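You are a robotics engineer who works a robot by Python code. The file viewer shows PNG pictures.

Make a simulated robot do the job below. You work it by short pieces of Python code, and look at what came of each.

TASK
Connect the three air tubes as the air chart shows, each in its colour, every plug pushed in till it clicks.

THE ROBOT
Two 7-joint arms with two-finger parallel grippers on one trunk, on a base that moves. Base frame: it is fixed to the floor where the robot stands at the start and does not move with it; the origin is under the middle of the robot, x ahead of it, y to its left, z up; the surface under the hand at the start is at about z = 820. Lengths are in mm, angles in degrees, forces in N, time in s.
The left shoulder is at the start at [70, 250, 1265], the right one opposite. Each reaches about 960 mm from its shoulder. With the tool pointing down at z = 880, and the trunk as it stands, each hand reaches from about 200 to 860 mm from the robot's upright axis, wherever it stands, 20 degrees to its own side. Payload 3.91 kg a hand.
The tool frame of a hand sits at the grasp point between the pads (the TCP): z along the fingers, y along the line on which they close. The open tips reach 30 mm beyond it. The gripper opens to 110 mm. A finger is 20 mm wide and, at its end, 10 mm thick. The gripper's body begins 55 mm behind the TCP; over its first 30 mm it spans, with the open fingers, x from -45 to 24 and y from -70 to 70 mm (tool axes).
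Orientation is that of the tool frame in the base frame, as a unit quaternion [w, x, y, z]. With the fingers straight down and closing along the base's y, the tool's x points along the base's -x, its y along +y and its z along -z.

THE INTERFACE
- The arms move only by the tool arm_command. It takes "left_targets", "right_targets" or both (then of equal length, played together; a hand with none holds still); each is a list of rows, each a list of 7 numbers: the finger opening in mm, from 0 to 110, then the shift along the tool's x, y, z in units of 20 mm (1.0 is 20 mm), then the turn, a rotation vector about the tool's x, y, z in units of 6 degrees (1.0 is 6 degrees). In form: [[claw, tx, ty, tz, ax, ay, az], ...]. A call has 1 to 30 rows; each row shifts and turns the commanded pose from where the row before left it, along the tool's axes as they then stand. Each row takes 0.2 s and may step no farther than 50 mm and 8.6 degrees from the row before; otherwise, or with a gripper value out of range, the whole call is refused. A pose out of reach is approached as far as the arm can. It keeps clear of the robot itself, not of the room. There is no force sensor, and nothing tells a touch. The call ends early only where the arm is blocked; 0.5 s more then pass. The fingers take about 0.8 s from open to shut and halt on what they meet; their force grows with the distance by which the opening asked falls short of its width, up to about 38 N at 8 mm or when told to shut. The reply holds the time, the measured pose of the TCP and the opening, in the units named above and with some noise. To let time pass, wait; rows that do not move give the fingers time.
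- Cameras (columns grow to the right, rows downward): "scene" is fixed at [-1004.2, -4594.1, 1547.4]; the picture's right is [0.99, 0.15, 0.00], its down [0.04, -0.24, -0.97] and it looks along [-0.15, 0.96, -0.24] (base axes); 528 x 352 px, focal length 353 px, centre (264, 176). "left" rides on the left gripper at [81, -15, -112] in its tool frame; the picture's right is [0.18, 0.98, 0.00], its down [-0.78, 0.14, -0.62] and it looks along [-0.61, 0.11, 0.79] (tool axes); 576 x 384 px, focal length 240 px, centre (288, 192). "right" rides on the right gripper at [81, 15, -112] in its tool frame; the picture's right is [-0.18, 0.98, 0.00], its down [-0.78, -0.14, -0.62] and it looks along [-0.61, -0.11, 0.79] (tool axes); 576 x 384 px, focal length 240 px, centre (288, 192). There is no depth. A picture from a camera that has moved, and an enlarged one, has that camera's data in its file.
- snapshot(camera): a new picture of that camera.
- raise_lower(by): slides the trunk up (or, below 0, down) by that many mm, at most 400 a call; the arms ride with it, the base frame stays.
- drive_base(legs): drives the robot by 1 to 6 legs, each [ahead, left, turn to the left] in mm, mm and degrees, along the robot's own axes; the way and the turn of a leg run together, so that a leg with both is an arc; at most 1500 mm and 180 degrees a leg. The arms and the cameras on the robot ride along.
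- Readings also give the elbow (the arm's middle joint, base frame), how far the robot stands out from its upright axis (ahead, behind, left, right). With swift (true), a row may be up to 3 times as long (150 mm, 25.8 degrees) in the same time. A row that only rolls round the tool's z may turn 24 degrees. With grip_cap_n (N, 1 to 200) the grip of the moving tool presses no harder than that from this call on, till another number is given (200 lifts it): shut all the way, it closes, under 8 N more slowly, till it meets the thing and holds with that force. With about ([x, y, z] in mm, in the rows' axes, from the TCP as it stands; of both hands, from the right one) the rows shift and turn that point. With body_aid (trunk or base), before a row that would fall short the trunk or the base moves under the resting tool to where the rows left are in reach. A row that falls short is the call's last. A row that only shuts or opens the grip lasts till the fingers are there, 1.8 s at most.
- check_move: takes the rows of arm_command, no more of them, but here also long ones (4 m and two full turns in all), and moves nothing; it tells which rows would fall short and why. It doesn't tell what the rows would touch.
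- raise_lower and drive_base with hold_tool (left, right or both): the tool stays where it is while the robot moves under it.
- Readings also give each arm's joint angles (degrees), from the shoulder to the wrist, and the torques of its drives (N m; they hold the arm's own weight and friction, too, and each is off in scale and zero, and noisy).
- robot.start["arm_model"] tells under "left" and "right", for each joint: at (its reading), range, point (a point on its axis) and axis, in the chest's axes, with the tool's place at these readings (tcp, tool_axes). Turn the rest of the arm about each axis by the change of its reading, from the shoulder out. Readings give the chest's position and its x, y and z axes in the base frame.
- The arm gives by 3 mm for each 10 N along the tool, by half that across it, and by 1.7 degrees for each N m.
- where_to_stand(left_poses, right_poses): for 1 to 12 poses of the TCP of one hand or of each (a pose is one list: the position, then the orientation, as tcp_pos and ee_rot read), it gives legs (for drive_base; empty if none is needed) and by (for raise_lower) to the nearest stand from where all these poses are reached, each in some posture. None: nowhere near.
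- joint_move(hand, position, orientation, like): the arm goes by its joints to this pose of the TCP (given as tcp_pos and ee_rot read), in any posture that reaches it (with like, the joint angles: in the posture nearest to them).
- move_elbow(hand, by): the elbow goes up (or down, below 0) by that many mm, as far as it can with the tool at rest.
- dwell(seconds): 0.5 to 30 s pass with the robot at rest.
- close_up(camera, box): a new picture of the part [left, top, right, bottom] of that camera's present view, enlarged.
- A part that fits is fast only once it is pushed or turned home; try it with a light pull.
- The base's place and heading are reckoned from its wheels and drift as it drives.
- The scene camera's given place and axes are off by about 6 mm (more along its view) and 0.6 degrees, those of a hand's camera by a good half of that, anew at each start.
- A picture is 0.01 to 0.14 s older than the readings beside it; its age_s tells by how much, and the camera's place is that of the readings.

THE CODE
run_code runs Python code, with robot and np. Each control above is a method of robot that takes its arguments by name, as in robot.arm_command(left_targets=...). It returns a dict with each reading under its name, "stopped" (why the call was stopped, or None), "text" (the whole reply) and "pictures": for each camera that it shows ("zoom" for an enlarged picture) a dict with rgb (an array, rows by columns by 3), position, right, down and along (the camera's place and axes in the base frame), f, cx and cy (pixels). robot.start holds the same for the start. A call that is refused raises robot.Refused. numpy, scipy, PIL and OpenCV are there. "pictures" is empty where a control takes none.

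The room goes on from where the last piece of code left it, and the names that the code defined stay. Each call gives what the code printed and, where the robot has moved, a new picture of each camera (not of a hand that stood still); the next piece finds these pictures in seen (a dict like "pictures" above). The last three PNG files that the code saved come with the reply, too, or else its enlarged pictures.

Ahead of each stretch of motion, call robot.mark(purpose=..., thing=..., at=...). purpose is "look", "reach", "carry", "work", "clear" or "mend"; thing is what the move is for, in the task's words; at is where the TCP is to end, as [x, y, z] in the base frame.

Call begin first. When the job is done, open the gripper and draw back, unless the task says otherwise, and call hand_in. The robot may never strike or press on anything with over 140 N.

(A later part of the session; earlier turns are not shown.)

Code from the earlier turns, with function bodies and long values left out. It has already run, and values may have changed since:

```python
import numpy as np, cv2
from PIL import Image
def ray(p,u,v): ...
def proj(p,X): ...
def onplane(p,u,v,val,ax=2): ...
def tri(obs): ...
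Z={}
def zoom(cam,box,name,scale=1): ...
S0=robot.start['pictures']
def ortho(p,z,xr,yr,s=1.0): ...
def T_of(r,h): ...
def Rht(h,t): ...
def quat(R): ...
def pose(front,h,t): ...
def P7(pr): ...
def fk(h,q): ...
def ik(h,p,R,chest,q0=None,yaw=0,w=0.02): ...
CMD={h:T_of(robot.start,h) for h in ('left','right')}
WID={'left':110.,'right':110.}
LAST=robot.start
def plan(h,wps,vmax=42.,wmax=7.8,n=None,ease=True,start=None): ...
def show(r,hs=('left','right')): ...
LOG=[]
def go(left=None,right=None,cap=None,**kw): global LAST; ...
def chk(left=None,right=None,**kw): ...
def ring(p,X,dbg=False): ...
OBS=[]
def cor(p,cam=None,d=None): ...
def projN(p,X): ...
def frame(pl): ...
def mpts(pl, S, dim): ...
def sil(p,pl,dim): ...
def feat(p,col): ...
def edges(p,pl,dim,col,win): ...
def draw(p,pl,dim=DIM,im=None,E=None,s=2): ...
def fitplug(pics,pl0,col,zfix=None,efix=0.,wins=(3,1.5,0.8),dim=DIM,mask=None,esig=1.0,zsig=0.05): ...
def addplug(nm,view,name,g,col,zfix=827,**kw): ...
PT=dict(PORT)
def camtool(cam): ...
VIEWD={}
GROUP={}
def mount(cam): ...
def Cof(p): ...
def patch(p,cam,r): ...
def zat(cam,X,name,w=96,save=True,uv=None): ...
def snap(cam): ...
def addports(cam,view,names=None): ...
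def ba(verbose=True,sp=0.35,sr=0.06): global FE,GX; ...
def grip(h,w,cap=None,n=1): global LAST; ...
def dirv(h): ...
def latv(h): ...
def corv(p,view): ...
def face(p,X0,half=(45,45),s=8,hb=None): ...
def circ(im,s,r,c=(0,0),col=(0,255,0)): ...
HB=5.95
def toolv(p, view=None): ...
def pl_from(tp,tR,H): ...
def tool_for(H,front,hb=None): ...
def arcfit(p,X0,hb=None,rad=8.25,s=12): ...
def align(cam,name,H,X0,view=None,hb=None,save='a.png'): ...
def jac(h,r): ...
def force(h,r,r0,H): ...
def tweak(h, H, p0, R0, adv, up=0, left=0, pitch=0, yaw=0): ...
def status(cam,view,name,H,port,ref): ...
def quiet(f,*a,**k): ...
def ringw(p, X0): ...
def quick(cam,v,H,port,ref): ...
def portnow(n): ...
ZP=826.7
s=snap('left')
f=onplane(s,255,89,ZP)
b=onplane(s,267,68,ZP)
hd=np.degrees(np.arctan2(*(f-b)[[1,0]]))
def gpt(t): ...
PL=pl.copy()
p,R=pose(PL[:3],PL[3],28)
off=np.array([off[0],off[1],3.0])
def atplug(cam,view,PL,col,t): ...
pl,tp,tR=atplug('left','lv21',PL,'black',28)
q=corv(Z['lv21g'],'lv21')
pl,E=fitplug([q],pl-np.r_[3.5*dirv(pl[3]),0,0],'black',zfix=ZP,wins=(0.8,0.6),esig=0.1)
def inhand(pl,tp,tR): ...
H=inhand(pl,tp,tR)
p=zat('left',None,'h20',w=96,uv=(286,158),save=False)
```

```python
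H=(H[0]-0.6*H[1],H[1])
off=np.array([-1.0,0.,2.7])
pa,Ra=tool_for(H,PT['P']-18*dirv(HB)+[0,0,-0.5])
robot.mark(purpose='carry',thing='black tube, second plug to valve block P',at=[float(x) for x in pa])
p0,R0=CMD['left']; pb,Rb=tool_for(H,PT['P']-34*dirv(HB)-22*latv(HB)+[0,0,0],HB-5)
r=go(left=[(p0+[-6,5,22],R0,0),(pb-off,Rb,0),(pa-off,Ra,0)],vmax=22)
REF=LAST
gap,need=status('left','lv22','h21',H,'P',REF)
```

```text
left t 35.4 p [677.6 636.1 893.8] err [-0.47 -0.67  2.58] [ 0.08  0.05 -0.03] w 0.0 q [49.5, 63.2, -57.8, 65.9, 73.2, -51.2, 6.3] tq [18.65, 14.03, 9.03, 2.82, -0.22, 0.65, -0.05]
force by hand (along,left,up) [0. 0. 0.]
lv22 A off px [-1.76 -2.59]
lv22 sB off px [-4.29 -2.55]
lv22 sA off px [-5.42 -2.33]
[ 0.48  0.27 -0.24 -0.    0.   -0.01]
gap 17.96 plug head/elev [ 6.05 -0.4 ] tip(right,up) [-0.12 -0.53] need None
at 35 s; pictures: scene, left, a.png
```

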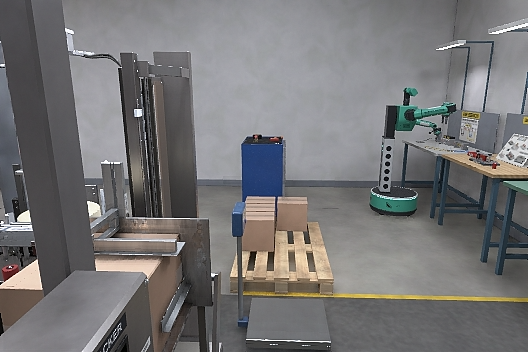

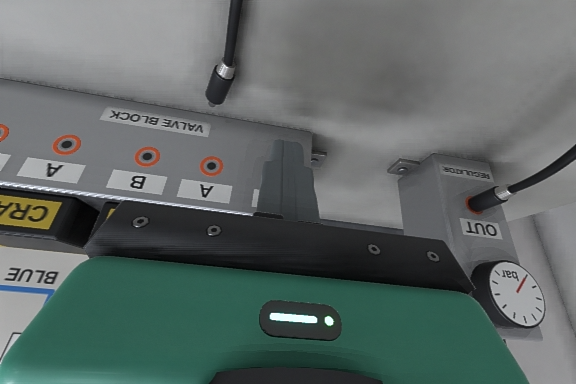

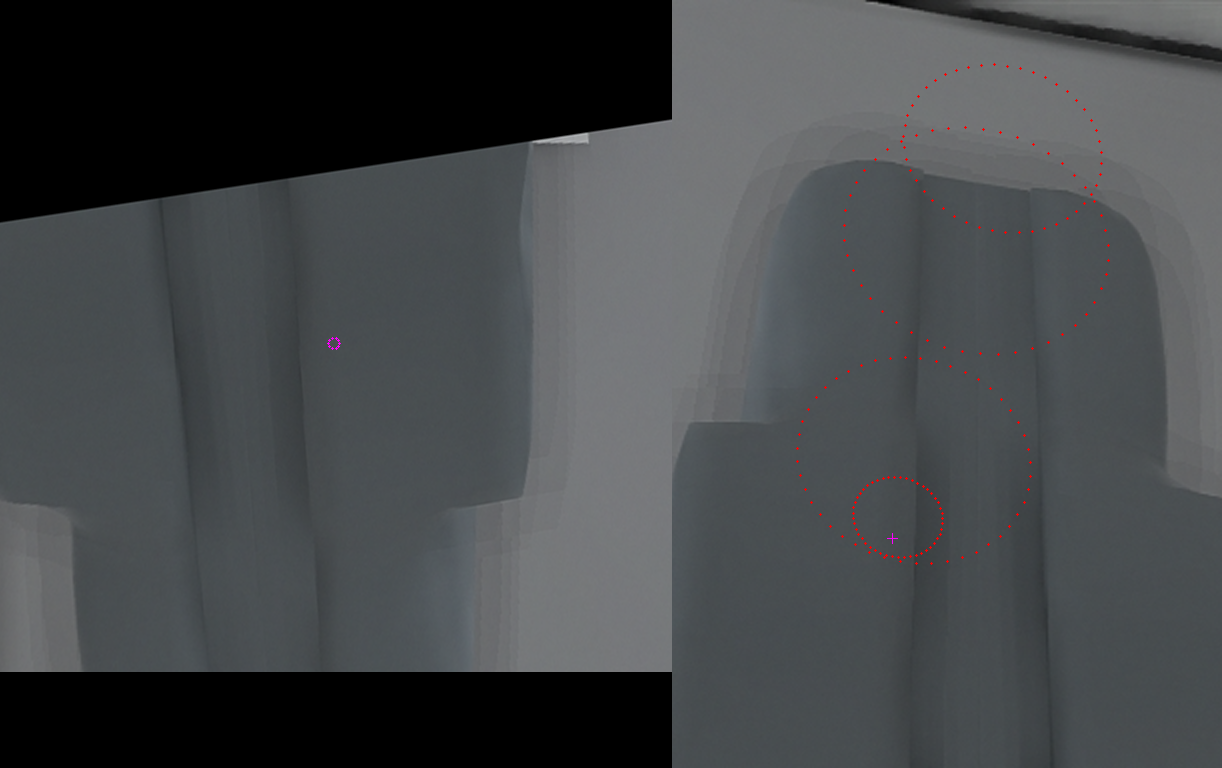

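```python
p=zat('left',None,'l13',w=96,uv=(219,85),save=False); q=corv(p,'lv22')
s=snap('left'); f=onplane(s,215,96,ZP); b=onplane(s,224,74,ZP); hd=np.degrees(np.arctan2(*(f-b)[[1,0]])); print(f,b,hd)
pl,E=fitplug([q],[*f,hd,0],'black',zfix=ZP,wins=(3,2,1,0.7),esig=0.1)
Image.fromarray(draw(q,pl,E=E[0])).save('a.png')
u,v=proj(S0['scene'],[600,600,870]); zoom('scene',[u-24,v-10,u+24,v+22],'s4',2)
print(LOG[-1]['text']); print(LOG[-2]['text'])
```

```text
[698.03 582.81 826.7 ] [676.56 588.64 826.7 ] -15.19389451721911
plug [698.51 583.32 826.67 -14.74   0.  ] n 46 med res mm 0.18
s4 (352, 528, 3) 3879.4 -1595.0 528.0
time: 35.4
left_tcp_pos: [677.6, 636.1, 893.8]
left_ee_rot: [0.237, -0.05, 0.97, 0.013]
left_width: 0.0
left_joint angles: [49.5, 63.2, -57.8, 65.9, 73.2, -51.2, 6.3]
left_joint torques: [18.65, 14.03, 9.03, 2.82, -0.22, 0.65, -0.05]
left_elbow: [223.5, 598.1, 1145.1]
right_tcp_pos: [498.2, -46.5, 1179.4]
right_ee_rot: [0.0, 0.0, 1.0, -0.001]
right_width: 110.0
right_joint angles: [103.7, 26.7, -89.1, 108.7, -76.2, 92.8, -97.6]
right_joint torques: [23.09, 2.45, 9.98, -4.16, 0.01, -0.39, 0.36]
right_elbow: [425.6, -415.3, 1350.0]
left joints allow a turn about the tool's z of: [180.0, -170.0]
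trunk travel left (down, up): [-700.0, 240.0]
robot x, y, heading: [0.9, -0.4, -0.0]
stands out: [700.0, 290.0, 692.0, 474.0]
chest position: [4.2, 2.1, 1262.6]
chest axes: [[1.0, 0.0, -0.0039], [0.0, 1.0, -0.0017], [0.0039, 0.0017, 1.0]]
time: 33.7
left_tcp_pos: [678.9, 577.2, 850.5]
left_ee_rot: [0.24, 0.159, 0.957, -0.037]
left_width: 12.5
left_joint angles: [46.6, 59.9, -58.2, 64.3, 85.6, -48.4, -23.9]
left_joint torques: [18.26, 13.05, 8.36, 2.79, -0.3, 0.78, -0.01]
left_elbow: [233.8, 587.2, 1123.3]
right_tcp_pos: [498.0, -46.9, 1179.5]
right_ee_rot: [0.0, 0.0, 1.0, -0.001]
right_width: 110.0
right_joint angles: [103.7, 26.7, -89.1, 108.7, -76.2, 92.8, -97.6]
right_joint torques: [22.76, 1.14, 10.46, -4.31, 0.04, -0.39, 0.29]
right_elbow: [425.6, -415.3, 1350.0]
left joints allow a turn about the tool's z of: [140.0, -190.0]
trunk travel left (down, up): [-700.0, 240.0]
robot x, y, heading: [0.9, -0.4, -0.0]
stands out: [705.0, 290.0, 667.0, 474.0]
chest position: [3.7, 1.6, 1262.6]
chest axes: [[1.0, -0.0001, -0.0036], [0.0001, 1.0, -0.0012], [0.0036, 0.0012, 1.0]]
at 35 s; pictures: a.png, s4.png
```

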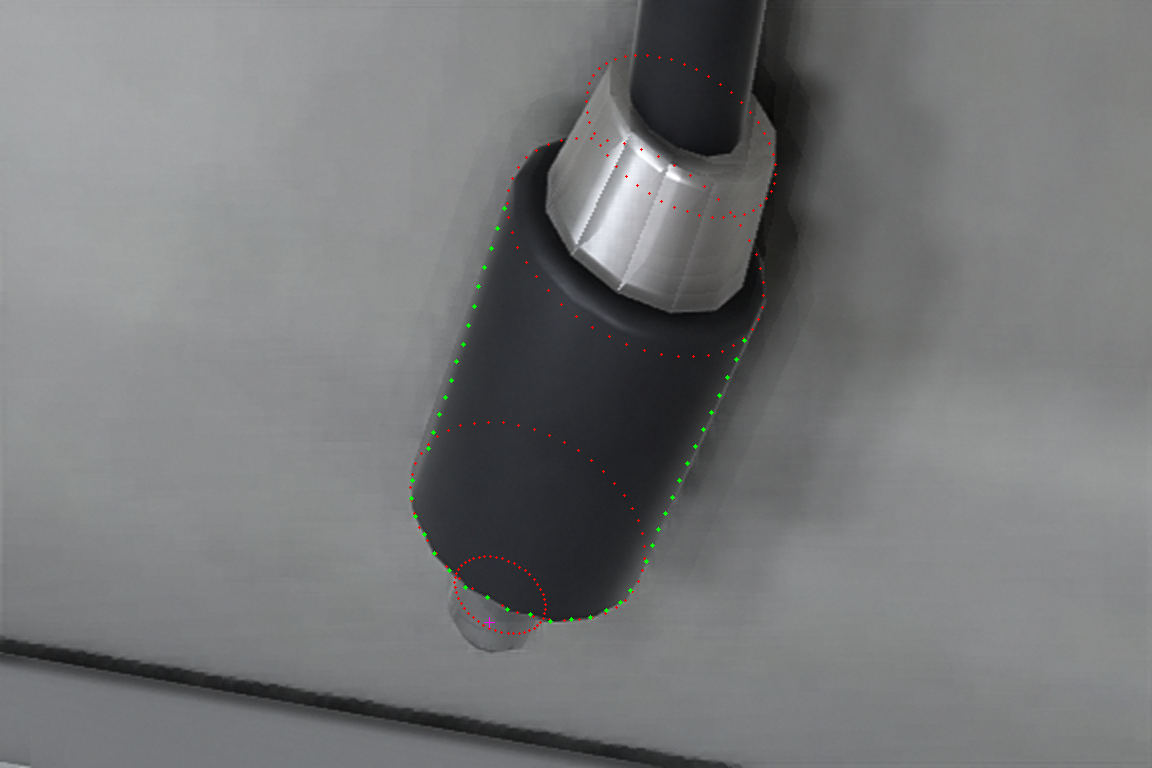

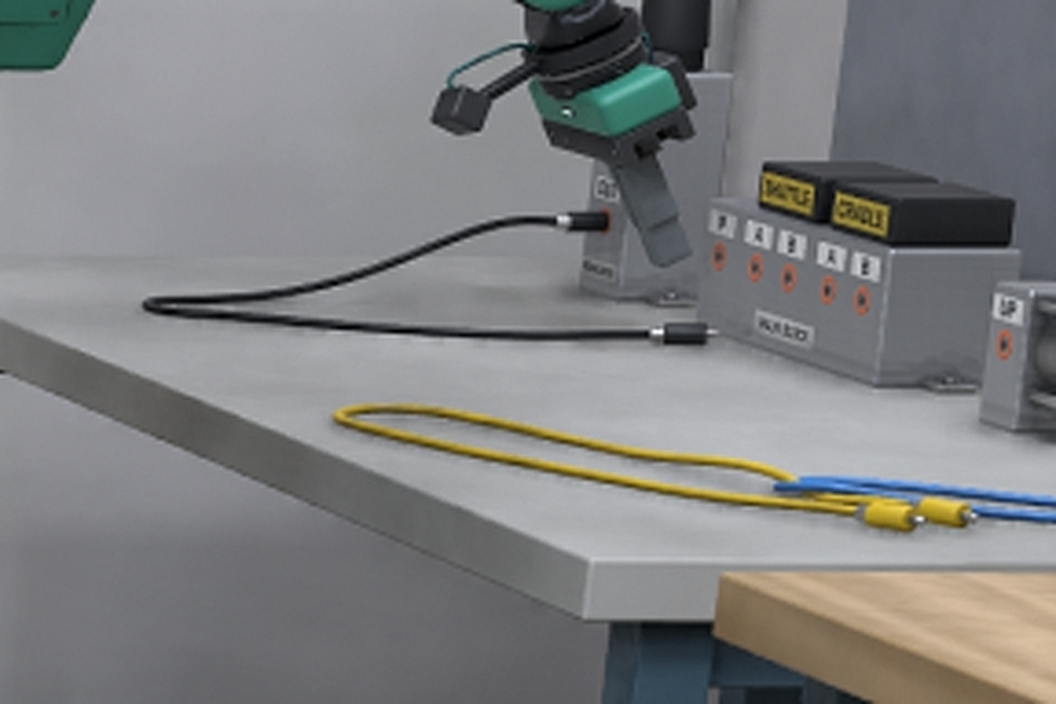

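```python
PL=pl.copy(); cen=PL[:3]-11*dirv(PL[3]); hd=-10.
p,R=pose(cen+11*dirv(hd),hd,17); off=np.array([-1.0,0.5,2.0])
robot.mark(purpose='mend',thing='pick up the slipped black plug again',at=[float(x) for x in p])
r=go(left=[(p-off+[-3,6,28],R,30),(p-off,R,30)],vmax=20)
pl,tp,tR=atplug('left','lv23',PL,'black',17)
```

```text
left t 37.0 p [678.8 586.8 852.3] err [-0.59 -0.49  2.02] [-0.01 -0.09 -0.09] w 29.7 q [51.6, 56.7, -60.6, 60.1, 77.7, -59.7, -11.5] tq [19.72, 12.15, 8.8, 3.05, -0.08, 0.66, -0.07]
view None
plug [698.56 583.91 826.67 -16.39   0.  ] n 42 med res mm 0.253
in tool [-11.58   0.56  30.35] want [-12.24   0.    30.53] low corner z 820.6867641359662 off [-0.59 -0.49  2.02] shift needed [-0.57  0.68 -0.03]
at 37 s; pictures: scene, left, a.png
```

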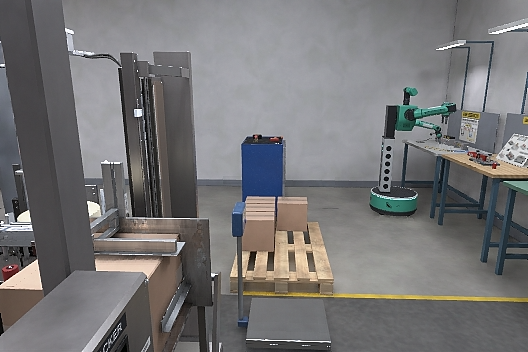

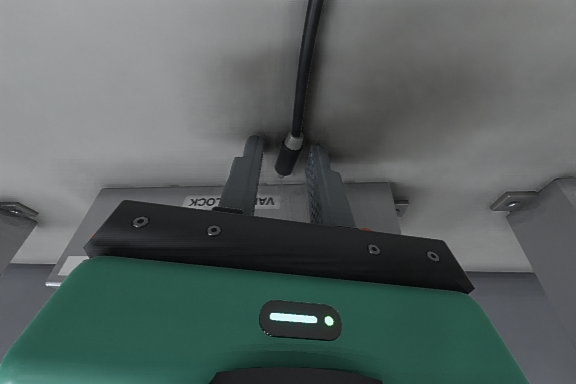

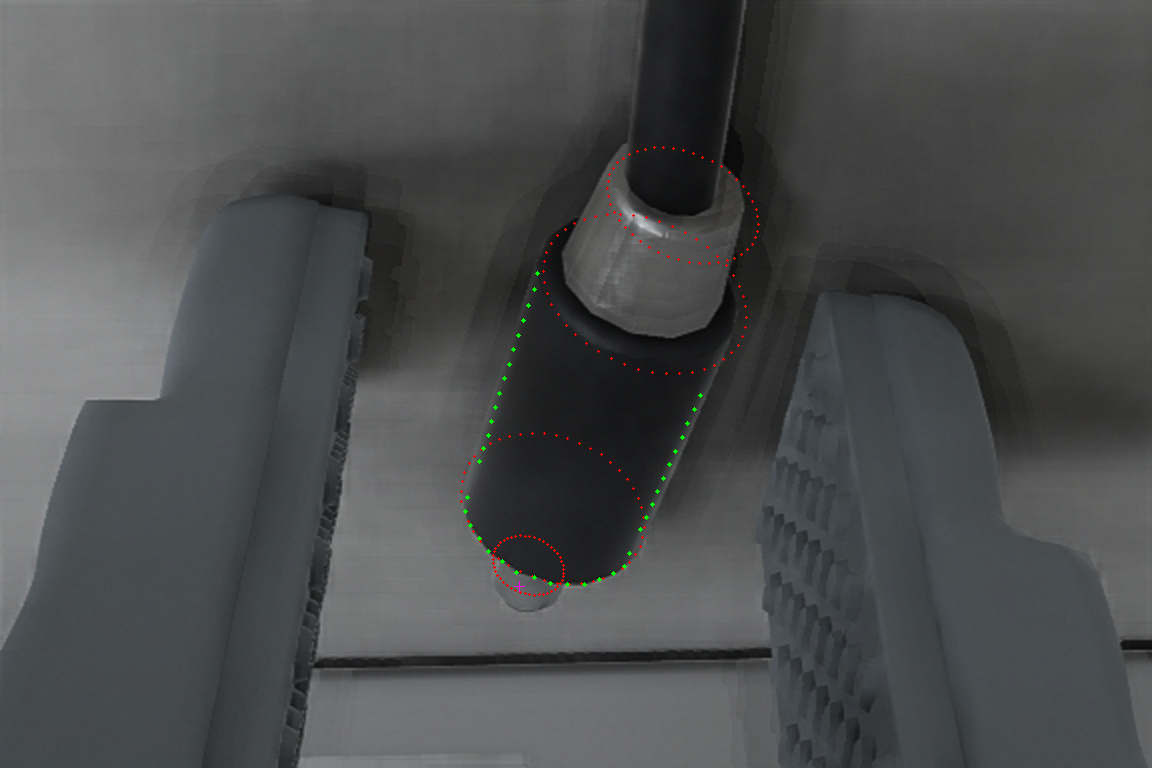

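```python
p0,R0=CMD['left']
quiet(go,left=[(p0+[-0.6,0.8,-0.8],R0,24)])
grip('left',0)
p=zat('left',None,'h22',w=96,uv=(286,158),save=False)
H=(gpt(17),Rht(0,17).T@np.array([1.,0,0]))
Image.fromarray(draw(cor(p),pl_from(p['tcp'],p['Rt'],H))).save('b.png')
```

```text
left t 38.3 p [677.8 586.9 852.9] err [-0.99 -1.19  3.42] [-0.02 -0.09  0.02] w 12.6 q [51.7, 56.5, -60.5, 59.7, 77.9, -59.8, -11.8] tq [20.66, 11.22, 8.49, 3.27, -0.16, 0.6, -0.02]
at 38 s; pictures: scene, left, b.png
```

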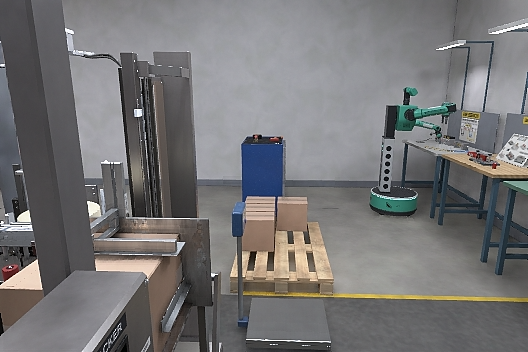

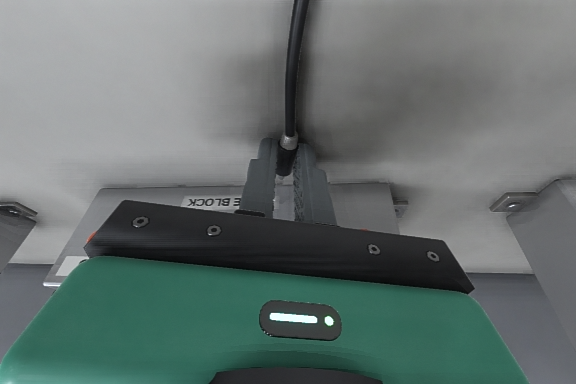

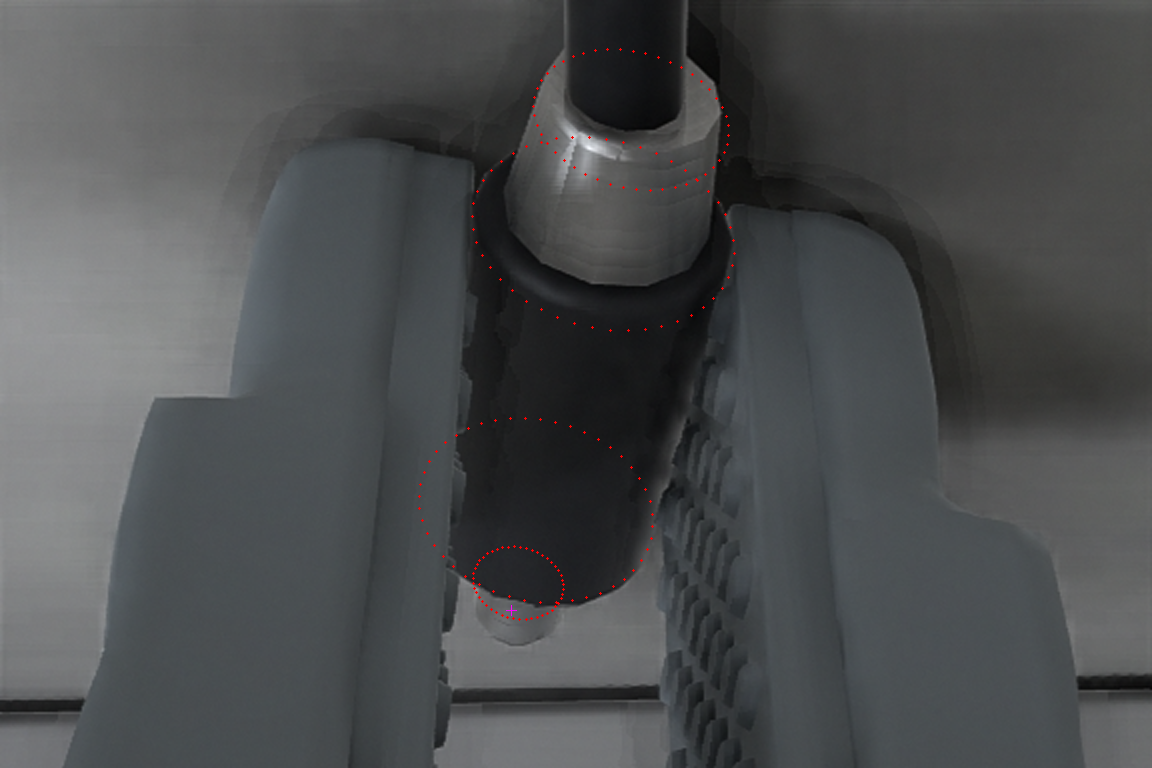

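```python
off=np.array([-0.5,-0.5,2.6])
pa,Ra=tool_for(H,PT['P']-19*dirv(HB)+[0,0,-0.3])
robot.mark(purpose='carry',thing='black tube, second plug to valve block P',at=[float(x) for x in pa])
p0,R0=CMD['left']; pb,Rb=tool_for(H,PT['P']-27*dirv(HB)-16*latv(HB)+[0,0,-2],HB-4)
r=go(left=[(p0+[-3,4,18],R0,0),(pb-off,Rb,0),(pa-off,Ra,0)],vmax=14)
REF=LAST
gap,need=status('left','lv24','h23',H,'P',REF)
```

```text
left t 39.9 p [680.8 637.1 894.3] err [ 0.43 -0.24  1.65] [-0.07  0.07 -0.05] w 12.5 q [54.9, 58.3, -58.9, 57.4, 74.5, -63.8, 1.3] tq [20.33, 12.0, 8.56, 3.41, -0.27, 0.67, 0.03]
force by hand (along,left,up) [0. 0. 0.]
lv24 A off px [ 9.18 -5.77]
lv24 sB off px [ 7.7 -5.3]
lv24 sA off px [ 6.36 -4.75]
[-0.56  0.58 -0.33 -0.01 -0.01 -0.02]
arc n 102 med 0.06 c(right,up) [-0.09 -0.14]
gap 17.94 plug head/elev [ 5.78 -0.25] tip(right,up) [ 0.52 -0.7 ] need [-0.61  0.55]
at 40 s; pictures: scene, left, a.png
```

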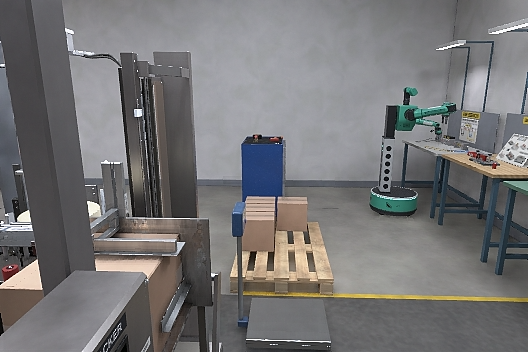

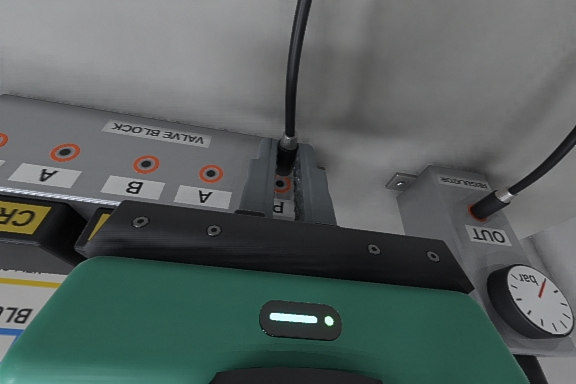

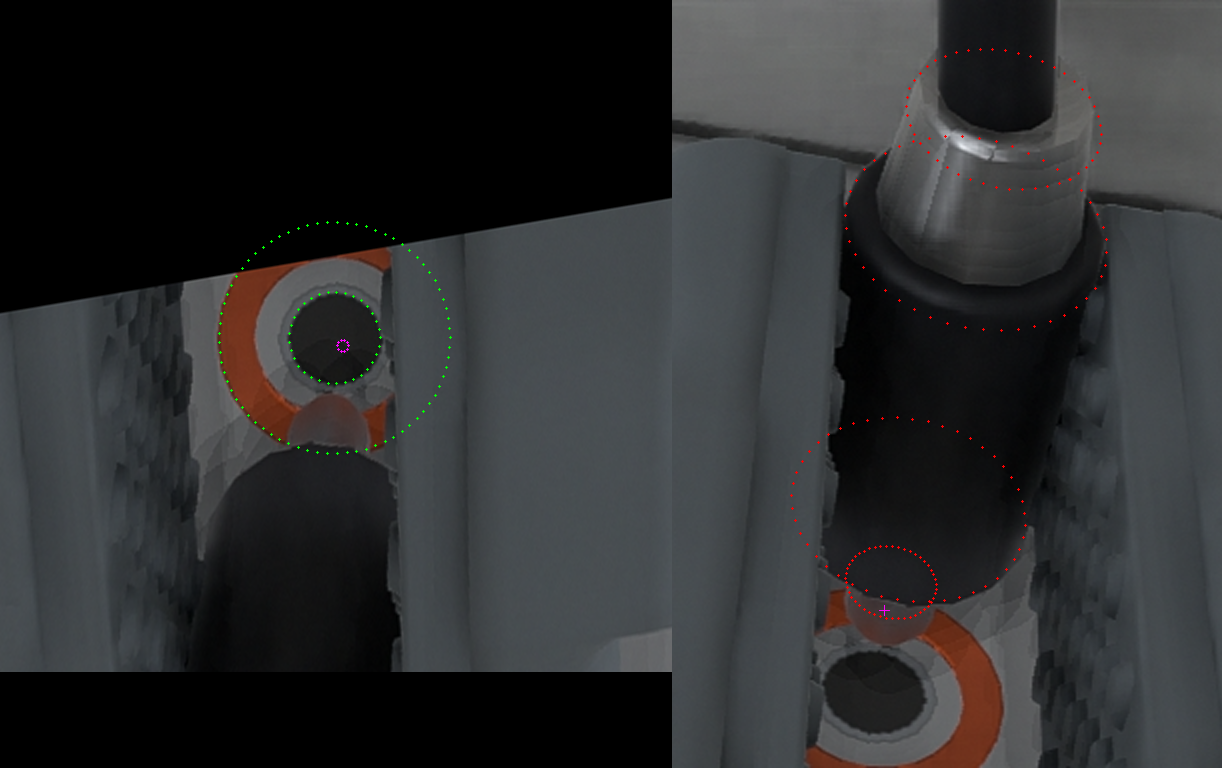

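```python
def quick(cam,v,H,port,ref,save=True):
    F=quiet(force,cam,LAST,ref,H)
    quiet(addports,cam,v); ba(False,sp=0.8)
    p=zat(cam,None,v+'h',w=96,uv=(286 if cam=='left' else 290,166),save=False); vv=v if v in VIEWD else None
    tp,tR=toolv(p,vv); pl=pl_from(tp,tR,H); q=corv(p,v) if vv else cor(p)
    X=portnow(port); g=(X-pl[:3])@dirv(HB)
    print('gap',round(g,2),'F',np.array([F@dirv(HB),F@latv(HB),F[2]]),'j6',LAST[cam+'_joint torques'][5],'head/elev',pl[3:],'ringw',ringw(q,X),'w',LAST[cam+'_width'],'view',vv)
    if save: Image.fromarray(np.hstack([np.pad(face(q,X,(24,24),14),((0,96),(0,0),(0,0))),draw(q,pl)[:,300:850]])).save('a.png')
    return g,F
p0,R0=CMD['left']; PS=(p0+0.45*latv(HB)+[0,0,0.3],R0); G0=gap
robot.mark(purpose='work',thing='push black plug into valve block P',at=[float(x) for x in PS[0]+17*dirv(HB)])
r=go(left=[(*tweak('left',H,*PS,5),0),(*tweak('left',H,*PS,G0+4.5,up=0.4,pitch=0.5,yaw=0.3),0)],vmax=3.5)
g,F=quick('left','lv25',H,'P',REF)
```

```text
left t 41.8 p [697.  638.4 894.9] err [-5.43 -1.58  1.73] [ 0.04  1.03 -0.09] w 12.5 q [57.1, 54.7, -58.9, 51.3, 73.6, -64.6, -1.1] tq [26.17, 11.21, 10.1, 3.54, -0.84, 2.8, 0.06]
gap 1.5 F [9.99 2.69 1.02] j6 2.8 head/elev [ 6.05 -0.66] ringw 2.85 w 12.5 view lv25
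at 42 s; pictures: scene, left, a.png
```

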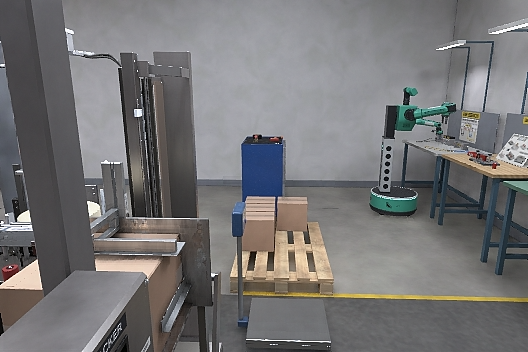

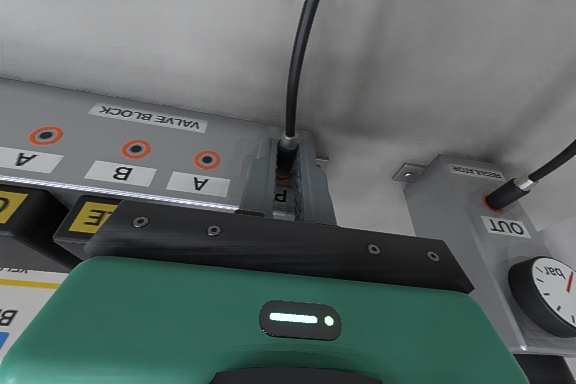

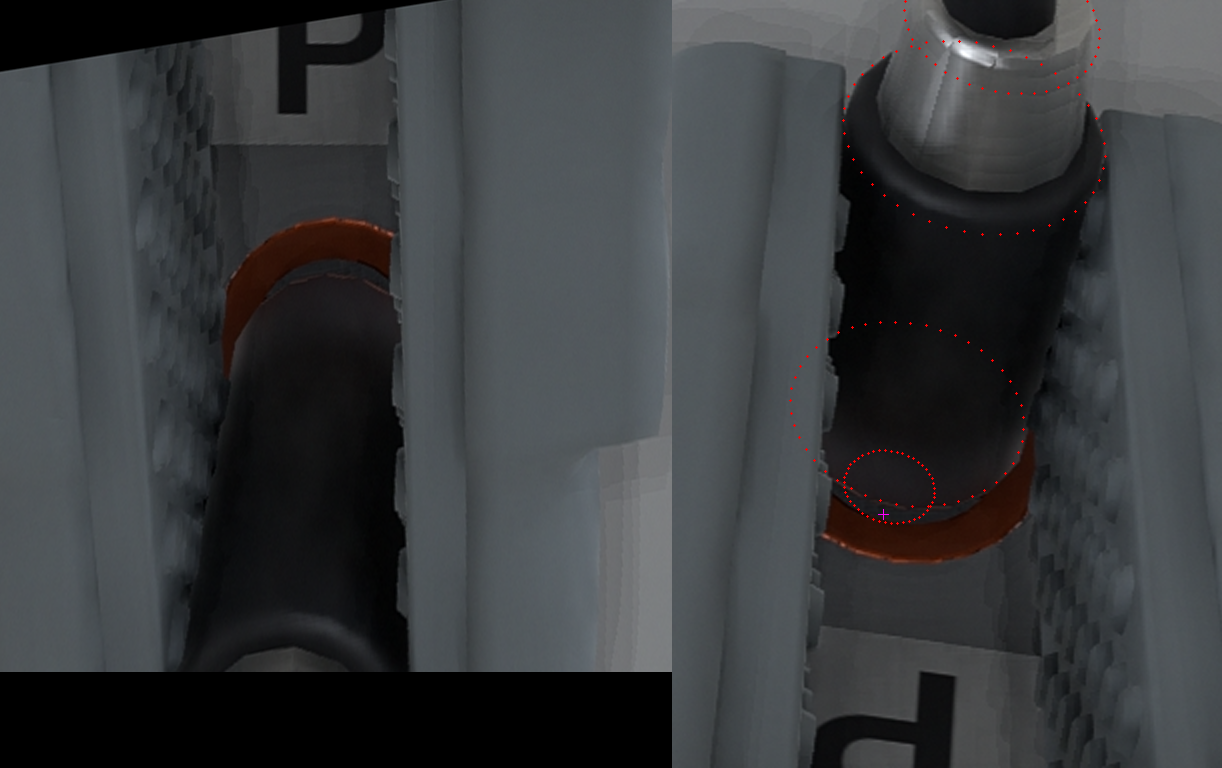

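```python
r=go(left=[(*tweak('left',H,*PS,G0+9.5,up=0.4,pitch=1.0,yaw=0.3),0)],vmax=3)
g,F=quick('left','lv26',H,'P',REF)
```

```text
left t 42.5 p [699.7 639.3 894.4] err [-7.49 -1.18  1.42] [-0.08  1.3  -0.33] w 12.5 q [57.3, 54.1, -58.6, 50.2, 73.8, -64.5, -2.1] tq [29.27, 10.82, 11.96, 3.11, -1.07, 4.72, 0.13]
gap -0.06 F [19.15  4.83  0.79] j6 4.72 head/elev [ 5.91 -0.51] ringw 2.6 w 12.5 view lv26
at 43 s; pictures: scene, a.png
```

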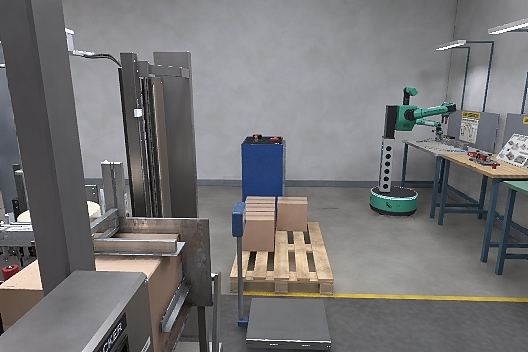

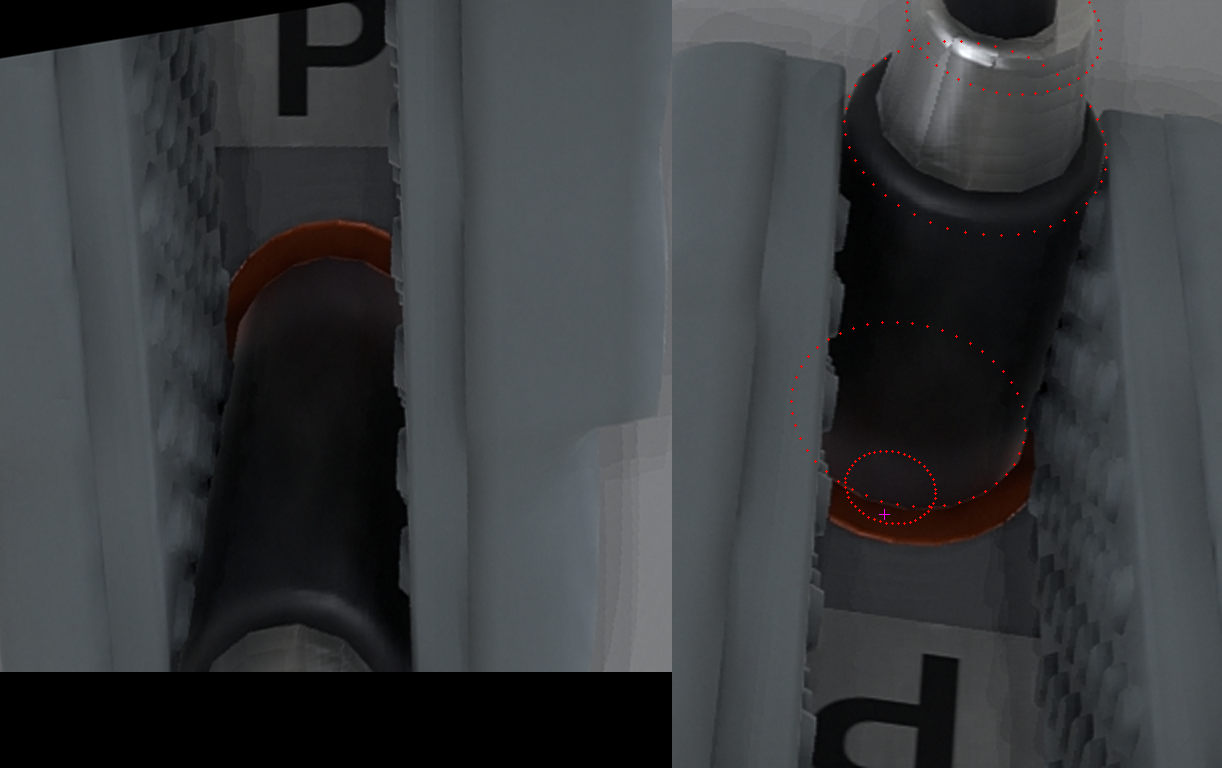

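```python
robot.mark(purpose='work',thing='light pull on black plug in P',at=[float(x) for x in PS[0]+16*dirv(HB)])
r=go(left=[(*tweak('left',H,*PS,G0-2.5,up=0.2),0)],vmax=4)
g,F=quick('left','lv27',H,'P',REF)
```

```text
left t 43.5 p [699.3 639.1 894.2] err [ 3.62 -0.29  1.05] [ 0.29 -0.02 -0.11] w 12.5 q [57.6, 56.0, -60.9, 53.1, 74.8, -63.1, -0.2] tq [20.86, 13.57, 7.87, 2.76, -0.19, -0.77, -0.06]
gap -0.03 F [-8.21 -0.53  3.75] j6 -0.77 head/elev [5.85 0.01] ringw 2.8 w 12.5 view lv27
at 44 s; pictures: scene, a.png
```

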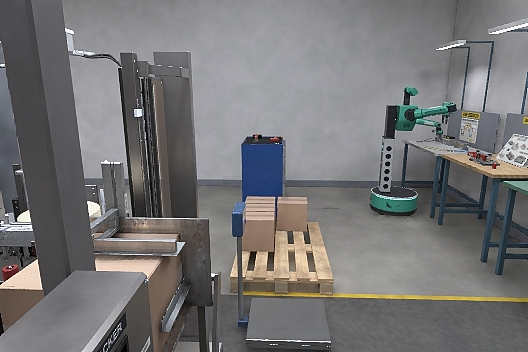

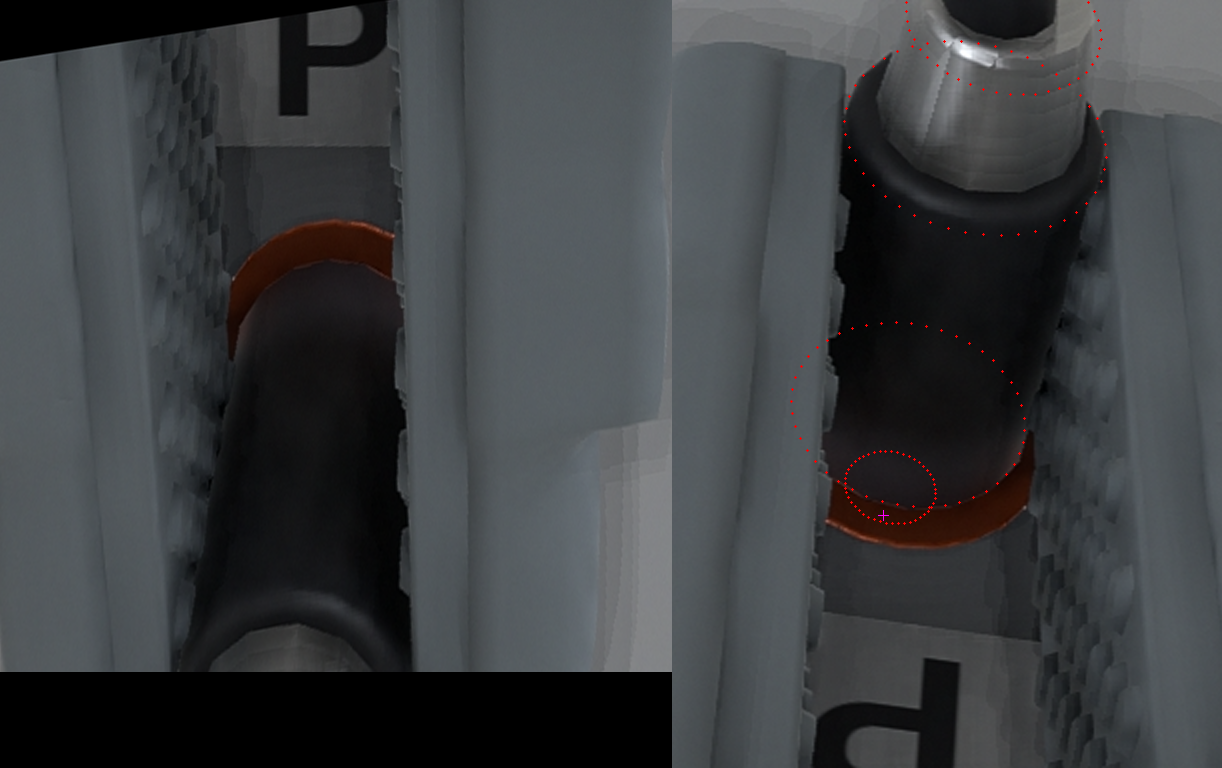

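```python
pa,Ra=tweak('left',H,*PS,G0+1.0,up=0.2)
robot.mark(purpose='clear',thing='black tube, second plug',at=[float(x) for x in pa-70*Ra[:,2]])
r=quiet(go,left=[(pa,Ra,0)],vmax=4)
quiet(grip,'left',34)
r=go(left=[(pa-30*Ra[:,2],Ra,36),(pa-75*Ra[:,2]+[-25,-30,0],Ra,42)],vmax=30)
addports('left','lv28'); ba(False,sp=0.8)
p=zat('left',PT['P']-10*dirv(HB),'o3',w=72,save=False)
a=draw(corv(p,'lv28'),np.r_[PT['P'],HB,0],s=1)
p=zat('left',PT['OUT']-10*dirv(HB),'o4',w=72,save=False)
b=draw(corv(p,'lv28'),np.r_[PT['OUT'],HB,0],s=1)
Image.fromarray(np.hstack([a,b])).save('a.png')
s=snap('right'); Image.fromarray(ortho(s,825,(300,900),(-300,500),1.4)).save('b.png')
```

```text
left t 46.3 p [650.7 608.9 967.9] err [-1.65  1.42  3.03] [0.14 0.08 0.1 ] w 44.7 q [56.8, 66.5, -59.1, 74.2, 74.4, -69.7, 11.2] tq [17.82, 11.49, 9.84, 3.26, -0.29, 0.66, 0.02]
lv28 B off px [1.68 1.01]
lv28 A off px [2.04 1.22]
lv28 sB off px [3.07 1.41]
at 46 s; pictures: scene, left, a.png, b.png
```

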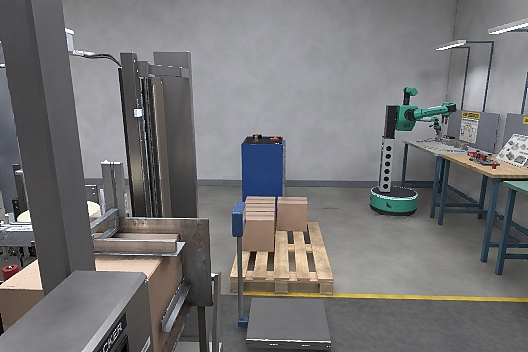

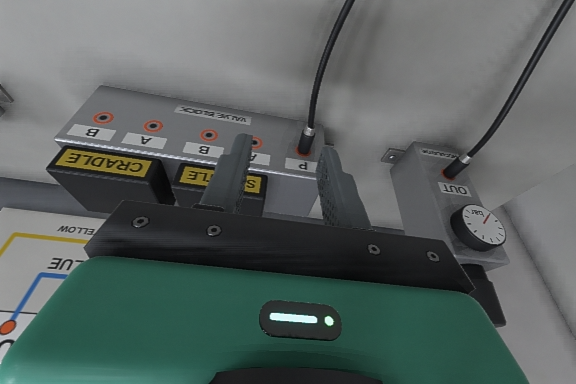

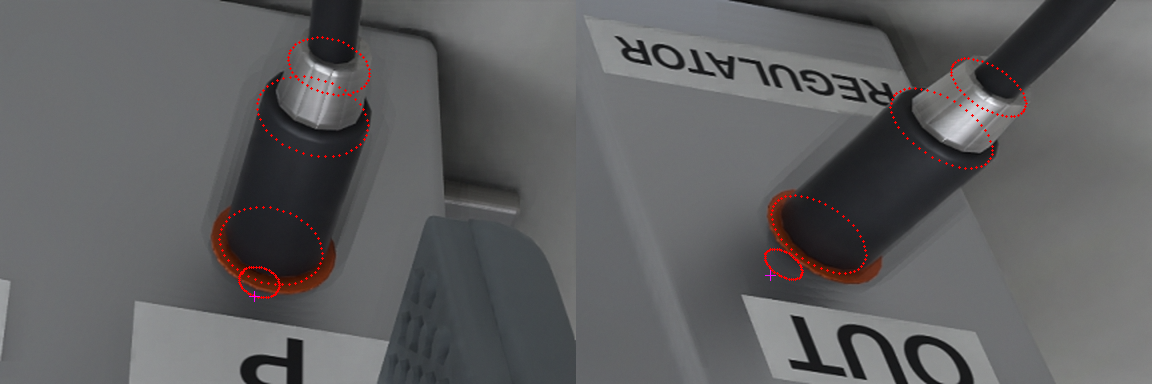

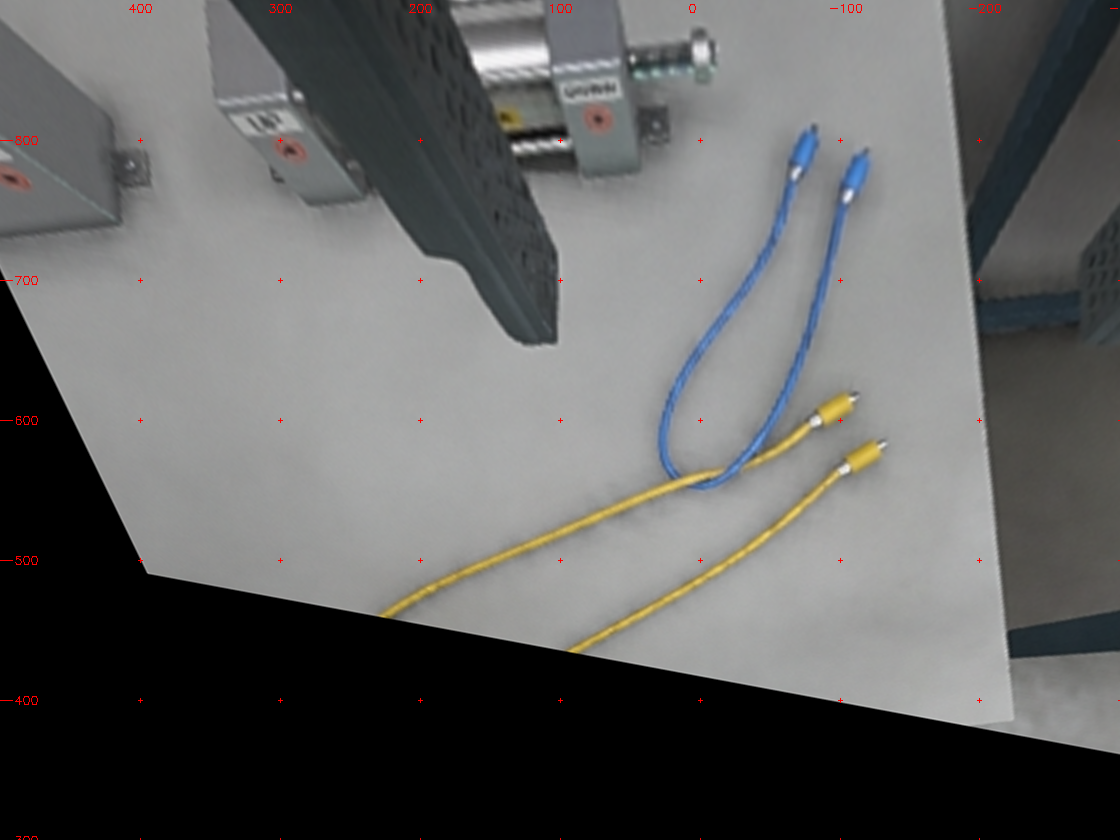

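```python
Lq=[pose((545,45,824),-68,10),pose((520,220,850),-80,10),pose((720,150,827),-30,17),pose((540,60,827),-80,15),pose(PT['B'],6,15),pose(PT['A'],6,15)]
Rq=[pose((783,-115,827),-16,15),pose((700,-140,980),-16,15),pose(PT['UP']+10*dirv(6),6,15),pose((620,20,827),-40,15),pose(PT['DOWN']+10*dirv(6),6,15)]
for ch in [(49,172,1265),(84,142,1265)]:
    print('chest',ch)
    for h,PP in (('left',Lq),('right',Rq)):
        for p,R in PP:
            q,e,mar,el=ik(h,p,R,np.array(ch,float))
            print(h,np.round(p),np.round(q),round(e,1),round(mar.min()),np.round(el))
zoom('scene',[365,150,485,230],'s5',2)
```

```text
chest (49, 172, 1265)
left [538.  61. 849.] [ 62.   8. -92.  90.  60. -75.  16.] 0.0 31 [ 468.  455. 1081.]
left [517. 237. 875.] [ 62.  34. -90. 111.  64. -74.  -2.] 0.0 33 [ 420.  626. 1107.]
left [702. 160. 853.] [ 62.  14. -82.  76.  54. -69.  33.] 0.0 37 [ 461.  501. 1083.]
left [537.  79. 853.] [ 60.  13. -89.  94.  60. -72.   2.] 0.0 36 [ 456.  490. 1068.]
left [720. 442. 896.] [ 60.  42. -74.  87.  57. -75.  51.] 0.0 40 [ 388.  673. 1119.]
left [715. 488. 896.] [ 60.  46. -73.  87.  59. -73.  47.] 0.0 42 [ 368.  697. 1126.]
right [ 764. -110.  853.] [  73.   36.  -98.   73. -112.   62. -119.] 0.0 49 [ 436. -298. 1168.]
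right [ 681. -135. 1006.] [  87.   52.  -97.  100. -108.   75. -113.] 0.0 40 [ 377. -382. 1247.]
right [748. 262. 896.] [  77.   -2. -100.   56. -109.   67. -122.] 0.0 21 [ 503.  -43. 1175.]
right [605.  33. 853.] [  75.   30. -106.  100. -121.   76.  -61.] 0.0 39 [ 458. -263. 1170.]
right [769.  63. 896.] [  79.   22. -100.   72. -108.   63. -130.] 0.0 42 [ 486. -208. 1188.]
chest (84, 142, 1265)
left [538.  61. 849.] [ 61.  13. -93.  99.  58. -76.  21.] 0.0 36 [ 496.  459. 1078.]
left [517. 237. 875.] [ 60.  39. -89. 118.  61. -75.  -0.] 0.0 26 [ 429.  628. 1105.]
left [702. 160. 853.] [ 60.  21. -83.  86.  52. -71.  37.] 0.0 44 [ 482.  513. 1079.]
left [537.  79. 853.] [ 58.  18. -90. 102.  57. -72.   5.] 0.0 41 [ 479.  494. 1063.]
left [720. 442. 896.] [ 56.  48. -70.  94.  56. -76.  51.] 0.0 39 [ 389.  674. 1115.]
left [715. 488. 896.] [ 56.  53. -70.  94.  59. -73.  47.] 0.0 42 [ 368.  697. 1128.]
right [ 764. -110.  853.] [  73.   37.  -99.   81. -116.   64. -111.] 0.0 48 [ 466. -335. 1167.]
right [ 681. -135. 1006.] [  87.   52.  -98.  107. -109.   77. -105.] 0.0 37 [ 412. -412. 1249.]
right [748. 262. 896.] [  77.   -4. -101.   60. -110.   68. -115.] 0.0 19 [ 537.  -62. 1174.]
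right [605.  33. 853.] [  76.   27. -108.  104. -122.   78.  -54.] 0.0 37 [ 502. -275. 1171.]
right [769.  63. 896.] [  79.   21. -101.   78. -111.   65. -122.] 0.0 44 [ 522. -236. 1189.]
s5 (352, 528, 3) 1551.8 -444.4 114.4
at 46 s; pictures: s5.png
```

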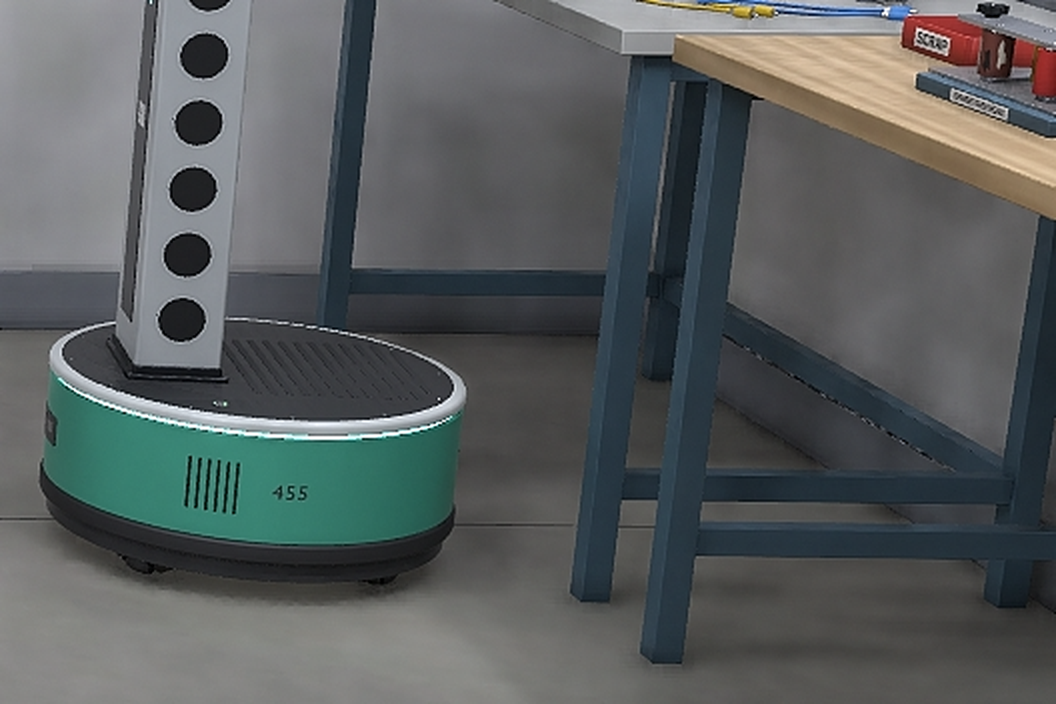

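```python
robot.mark(purpose='reach',thing='blue and yellow tubes (stand where both arms reach them)',at=[651,609,968])
r=robot.drive_base(legs=[[70,160,0]],hold_tool='both'); LAST=r; LOG.append(r); print(r['text'])
```

```text
time: 50.5
left_tcp_pos: [653.2, 600.4, 968.6]
left_ee_rot: [0.146, -0.05, 0.988, 0.008]
left_width: 41.9
left_joint angles: [54.3, 70.1, -63.3, 104.4, 66.1, -72.6, 40.1]
left_joint torques: [16.29, 9.26, 10.31, 2.59, -0.31, 0.49, -0.1]
left_elbow: [273.1, 775.7, 1182.2]
right_tcp_pos: [499.1, -52.2, 1180.5]
right_ee_rot: [0.0, 0.001, 1.0, -0.001]
right_width: 110.0
right_joint angles: [103.9, 53.4, -86.7, 128.3, -74.6, 96.1, -104.1]
right_joint torques: [17.22, -1.38, 8.92, -4.33, -0.02, -0.47, 0.31]
right_elbow: [384.3, -403.4, 1326.8]
trunk travel left (down, up): [-700.0, 240.0]
robot x, y, heading: [67.9, 154.6, 0.0]
stands out: [608.0, 290.0, 699.0, 629.0]
chest position: [75.1, 157.0, 1265.7]
chest axes: [[1.0, -0.0018, -0.0031], [0.0018, 1.0, -0.0004], [0.0031, 0.0004, 1.0]]
at 51 s; pictures: scene, right, left
```

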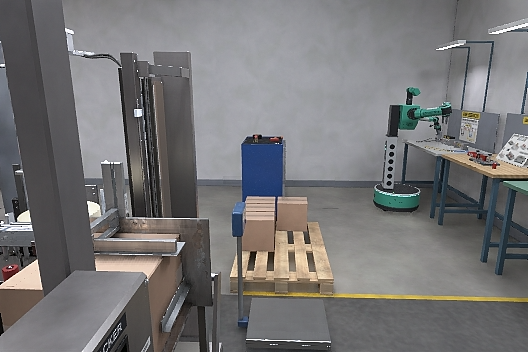

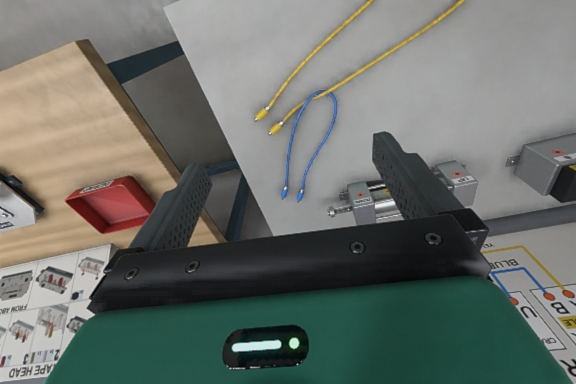

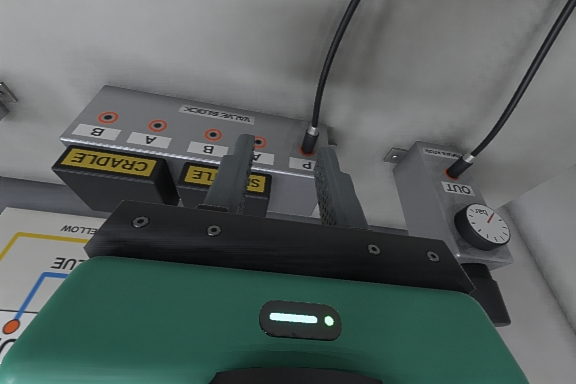

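```python
for o in OBS: GROUP[o[1]]='old'
for h in ('left','right'): CMD[h]=T_of(LAST,h)
WID['left']=42.
addports('left','lv30'); addports('right','rv1')
ba(['B','UP','DOWN'],sp=0.8)
GUESS=dict(b1=([783,-115,ZP,-16,0],'blue'),b2=([800,-79,ZP,-22,0],'blue'),y1=([616,-108,ZP,-57,0],'yellow'),y2=([582,-129,ZP,-57,0],'yellow'))
ims=[];PLG={}
for k,(g,col) in GUESS.items():
    p=zat('right',np.array(g[:3])-10*dirv(g[3]),'rv1'+k,w=60,save=False); q=corv(p,'rv1') if 'rv1' in VIEWD else cor(p)
    pl,E=fitplug([q],g,col,zfix=ZP,wins=(6,4,2,1),esig=0.1); PLG[k]=pl; ims.append(draw(q,pl,E=E[0],s=1))
Image.fromarray(np.vstack([np.hstack(ims[:2]),np.hstack(ims[2:])])).save('a.png')
```

```text
lv30 B off px [-28.26  -2.95]
lv30 A off px [-27.63  -2.8 ]
lv30 sB off px [-26.31  -2.43]
rv1 B off px [-11.94  -0.67]
rv1 UP off px [-10.67  -0.53]
rv1 DOWN off px [-9.15 -0.85]
cost 53.7 dof 150 left [ 1.44  1.82 -0.26 -0.43  0.17  0.01] [0.25 0.34 0.59 0.08 0.08 0.07] 
right [ 0.56 -1.96  2.11 -0.13 -0.07  0.19] [0.34 0.52 0.67 0.15 0.09 0.08] {'old': array([-0.36,  3.98,  0.04])} FE [ 0.89 -0.29 -0.4 ]
B [739.77 439.93 870.12] [0.89 0.77 0.54]
DOWN [778.41  60.35 870.17] [1.28 0.77 0.58]
UP [758.09 259.19 870.17] [1.02 0.8  0.57]
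max obs res 0.49 ('lv2', 'k2') max view [0.94 1.25 1.03 0.03 0.05 0.04]
plug [ 784.71 -117.39  826.69  -23.84   -0.  ] n 46 med res mm 0.146
plug [801.23 -80.64 826.69 -23.64  -0.  ] n 46 med res mm 0.132
plug [ 614.45 -107.56  826.7   -58.85   -0.  ] n 46 med res mm 0.094
plug [ 580.78 -127.77  826.7   -58.21   -0.  ] n 46 med res mm 0.101
at 51 s; pictures: a.png
```

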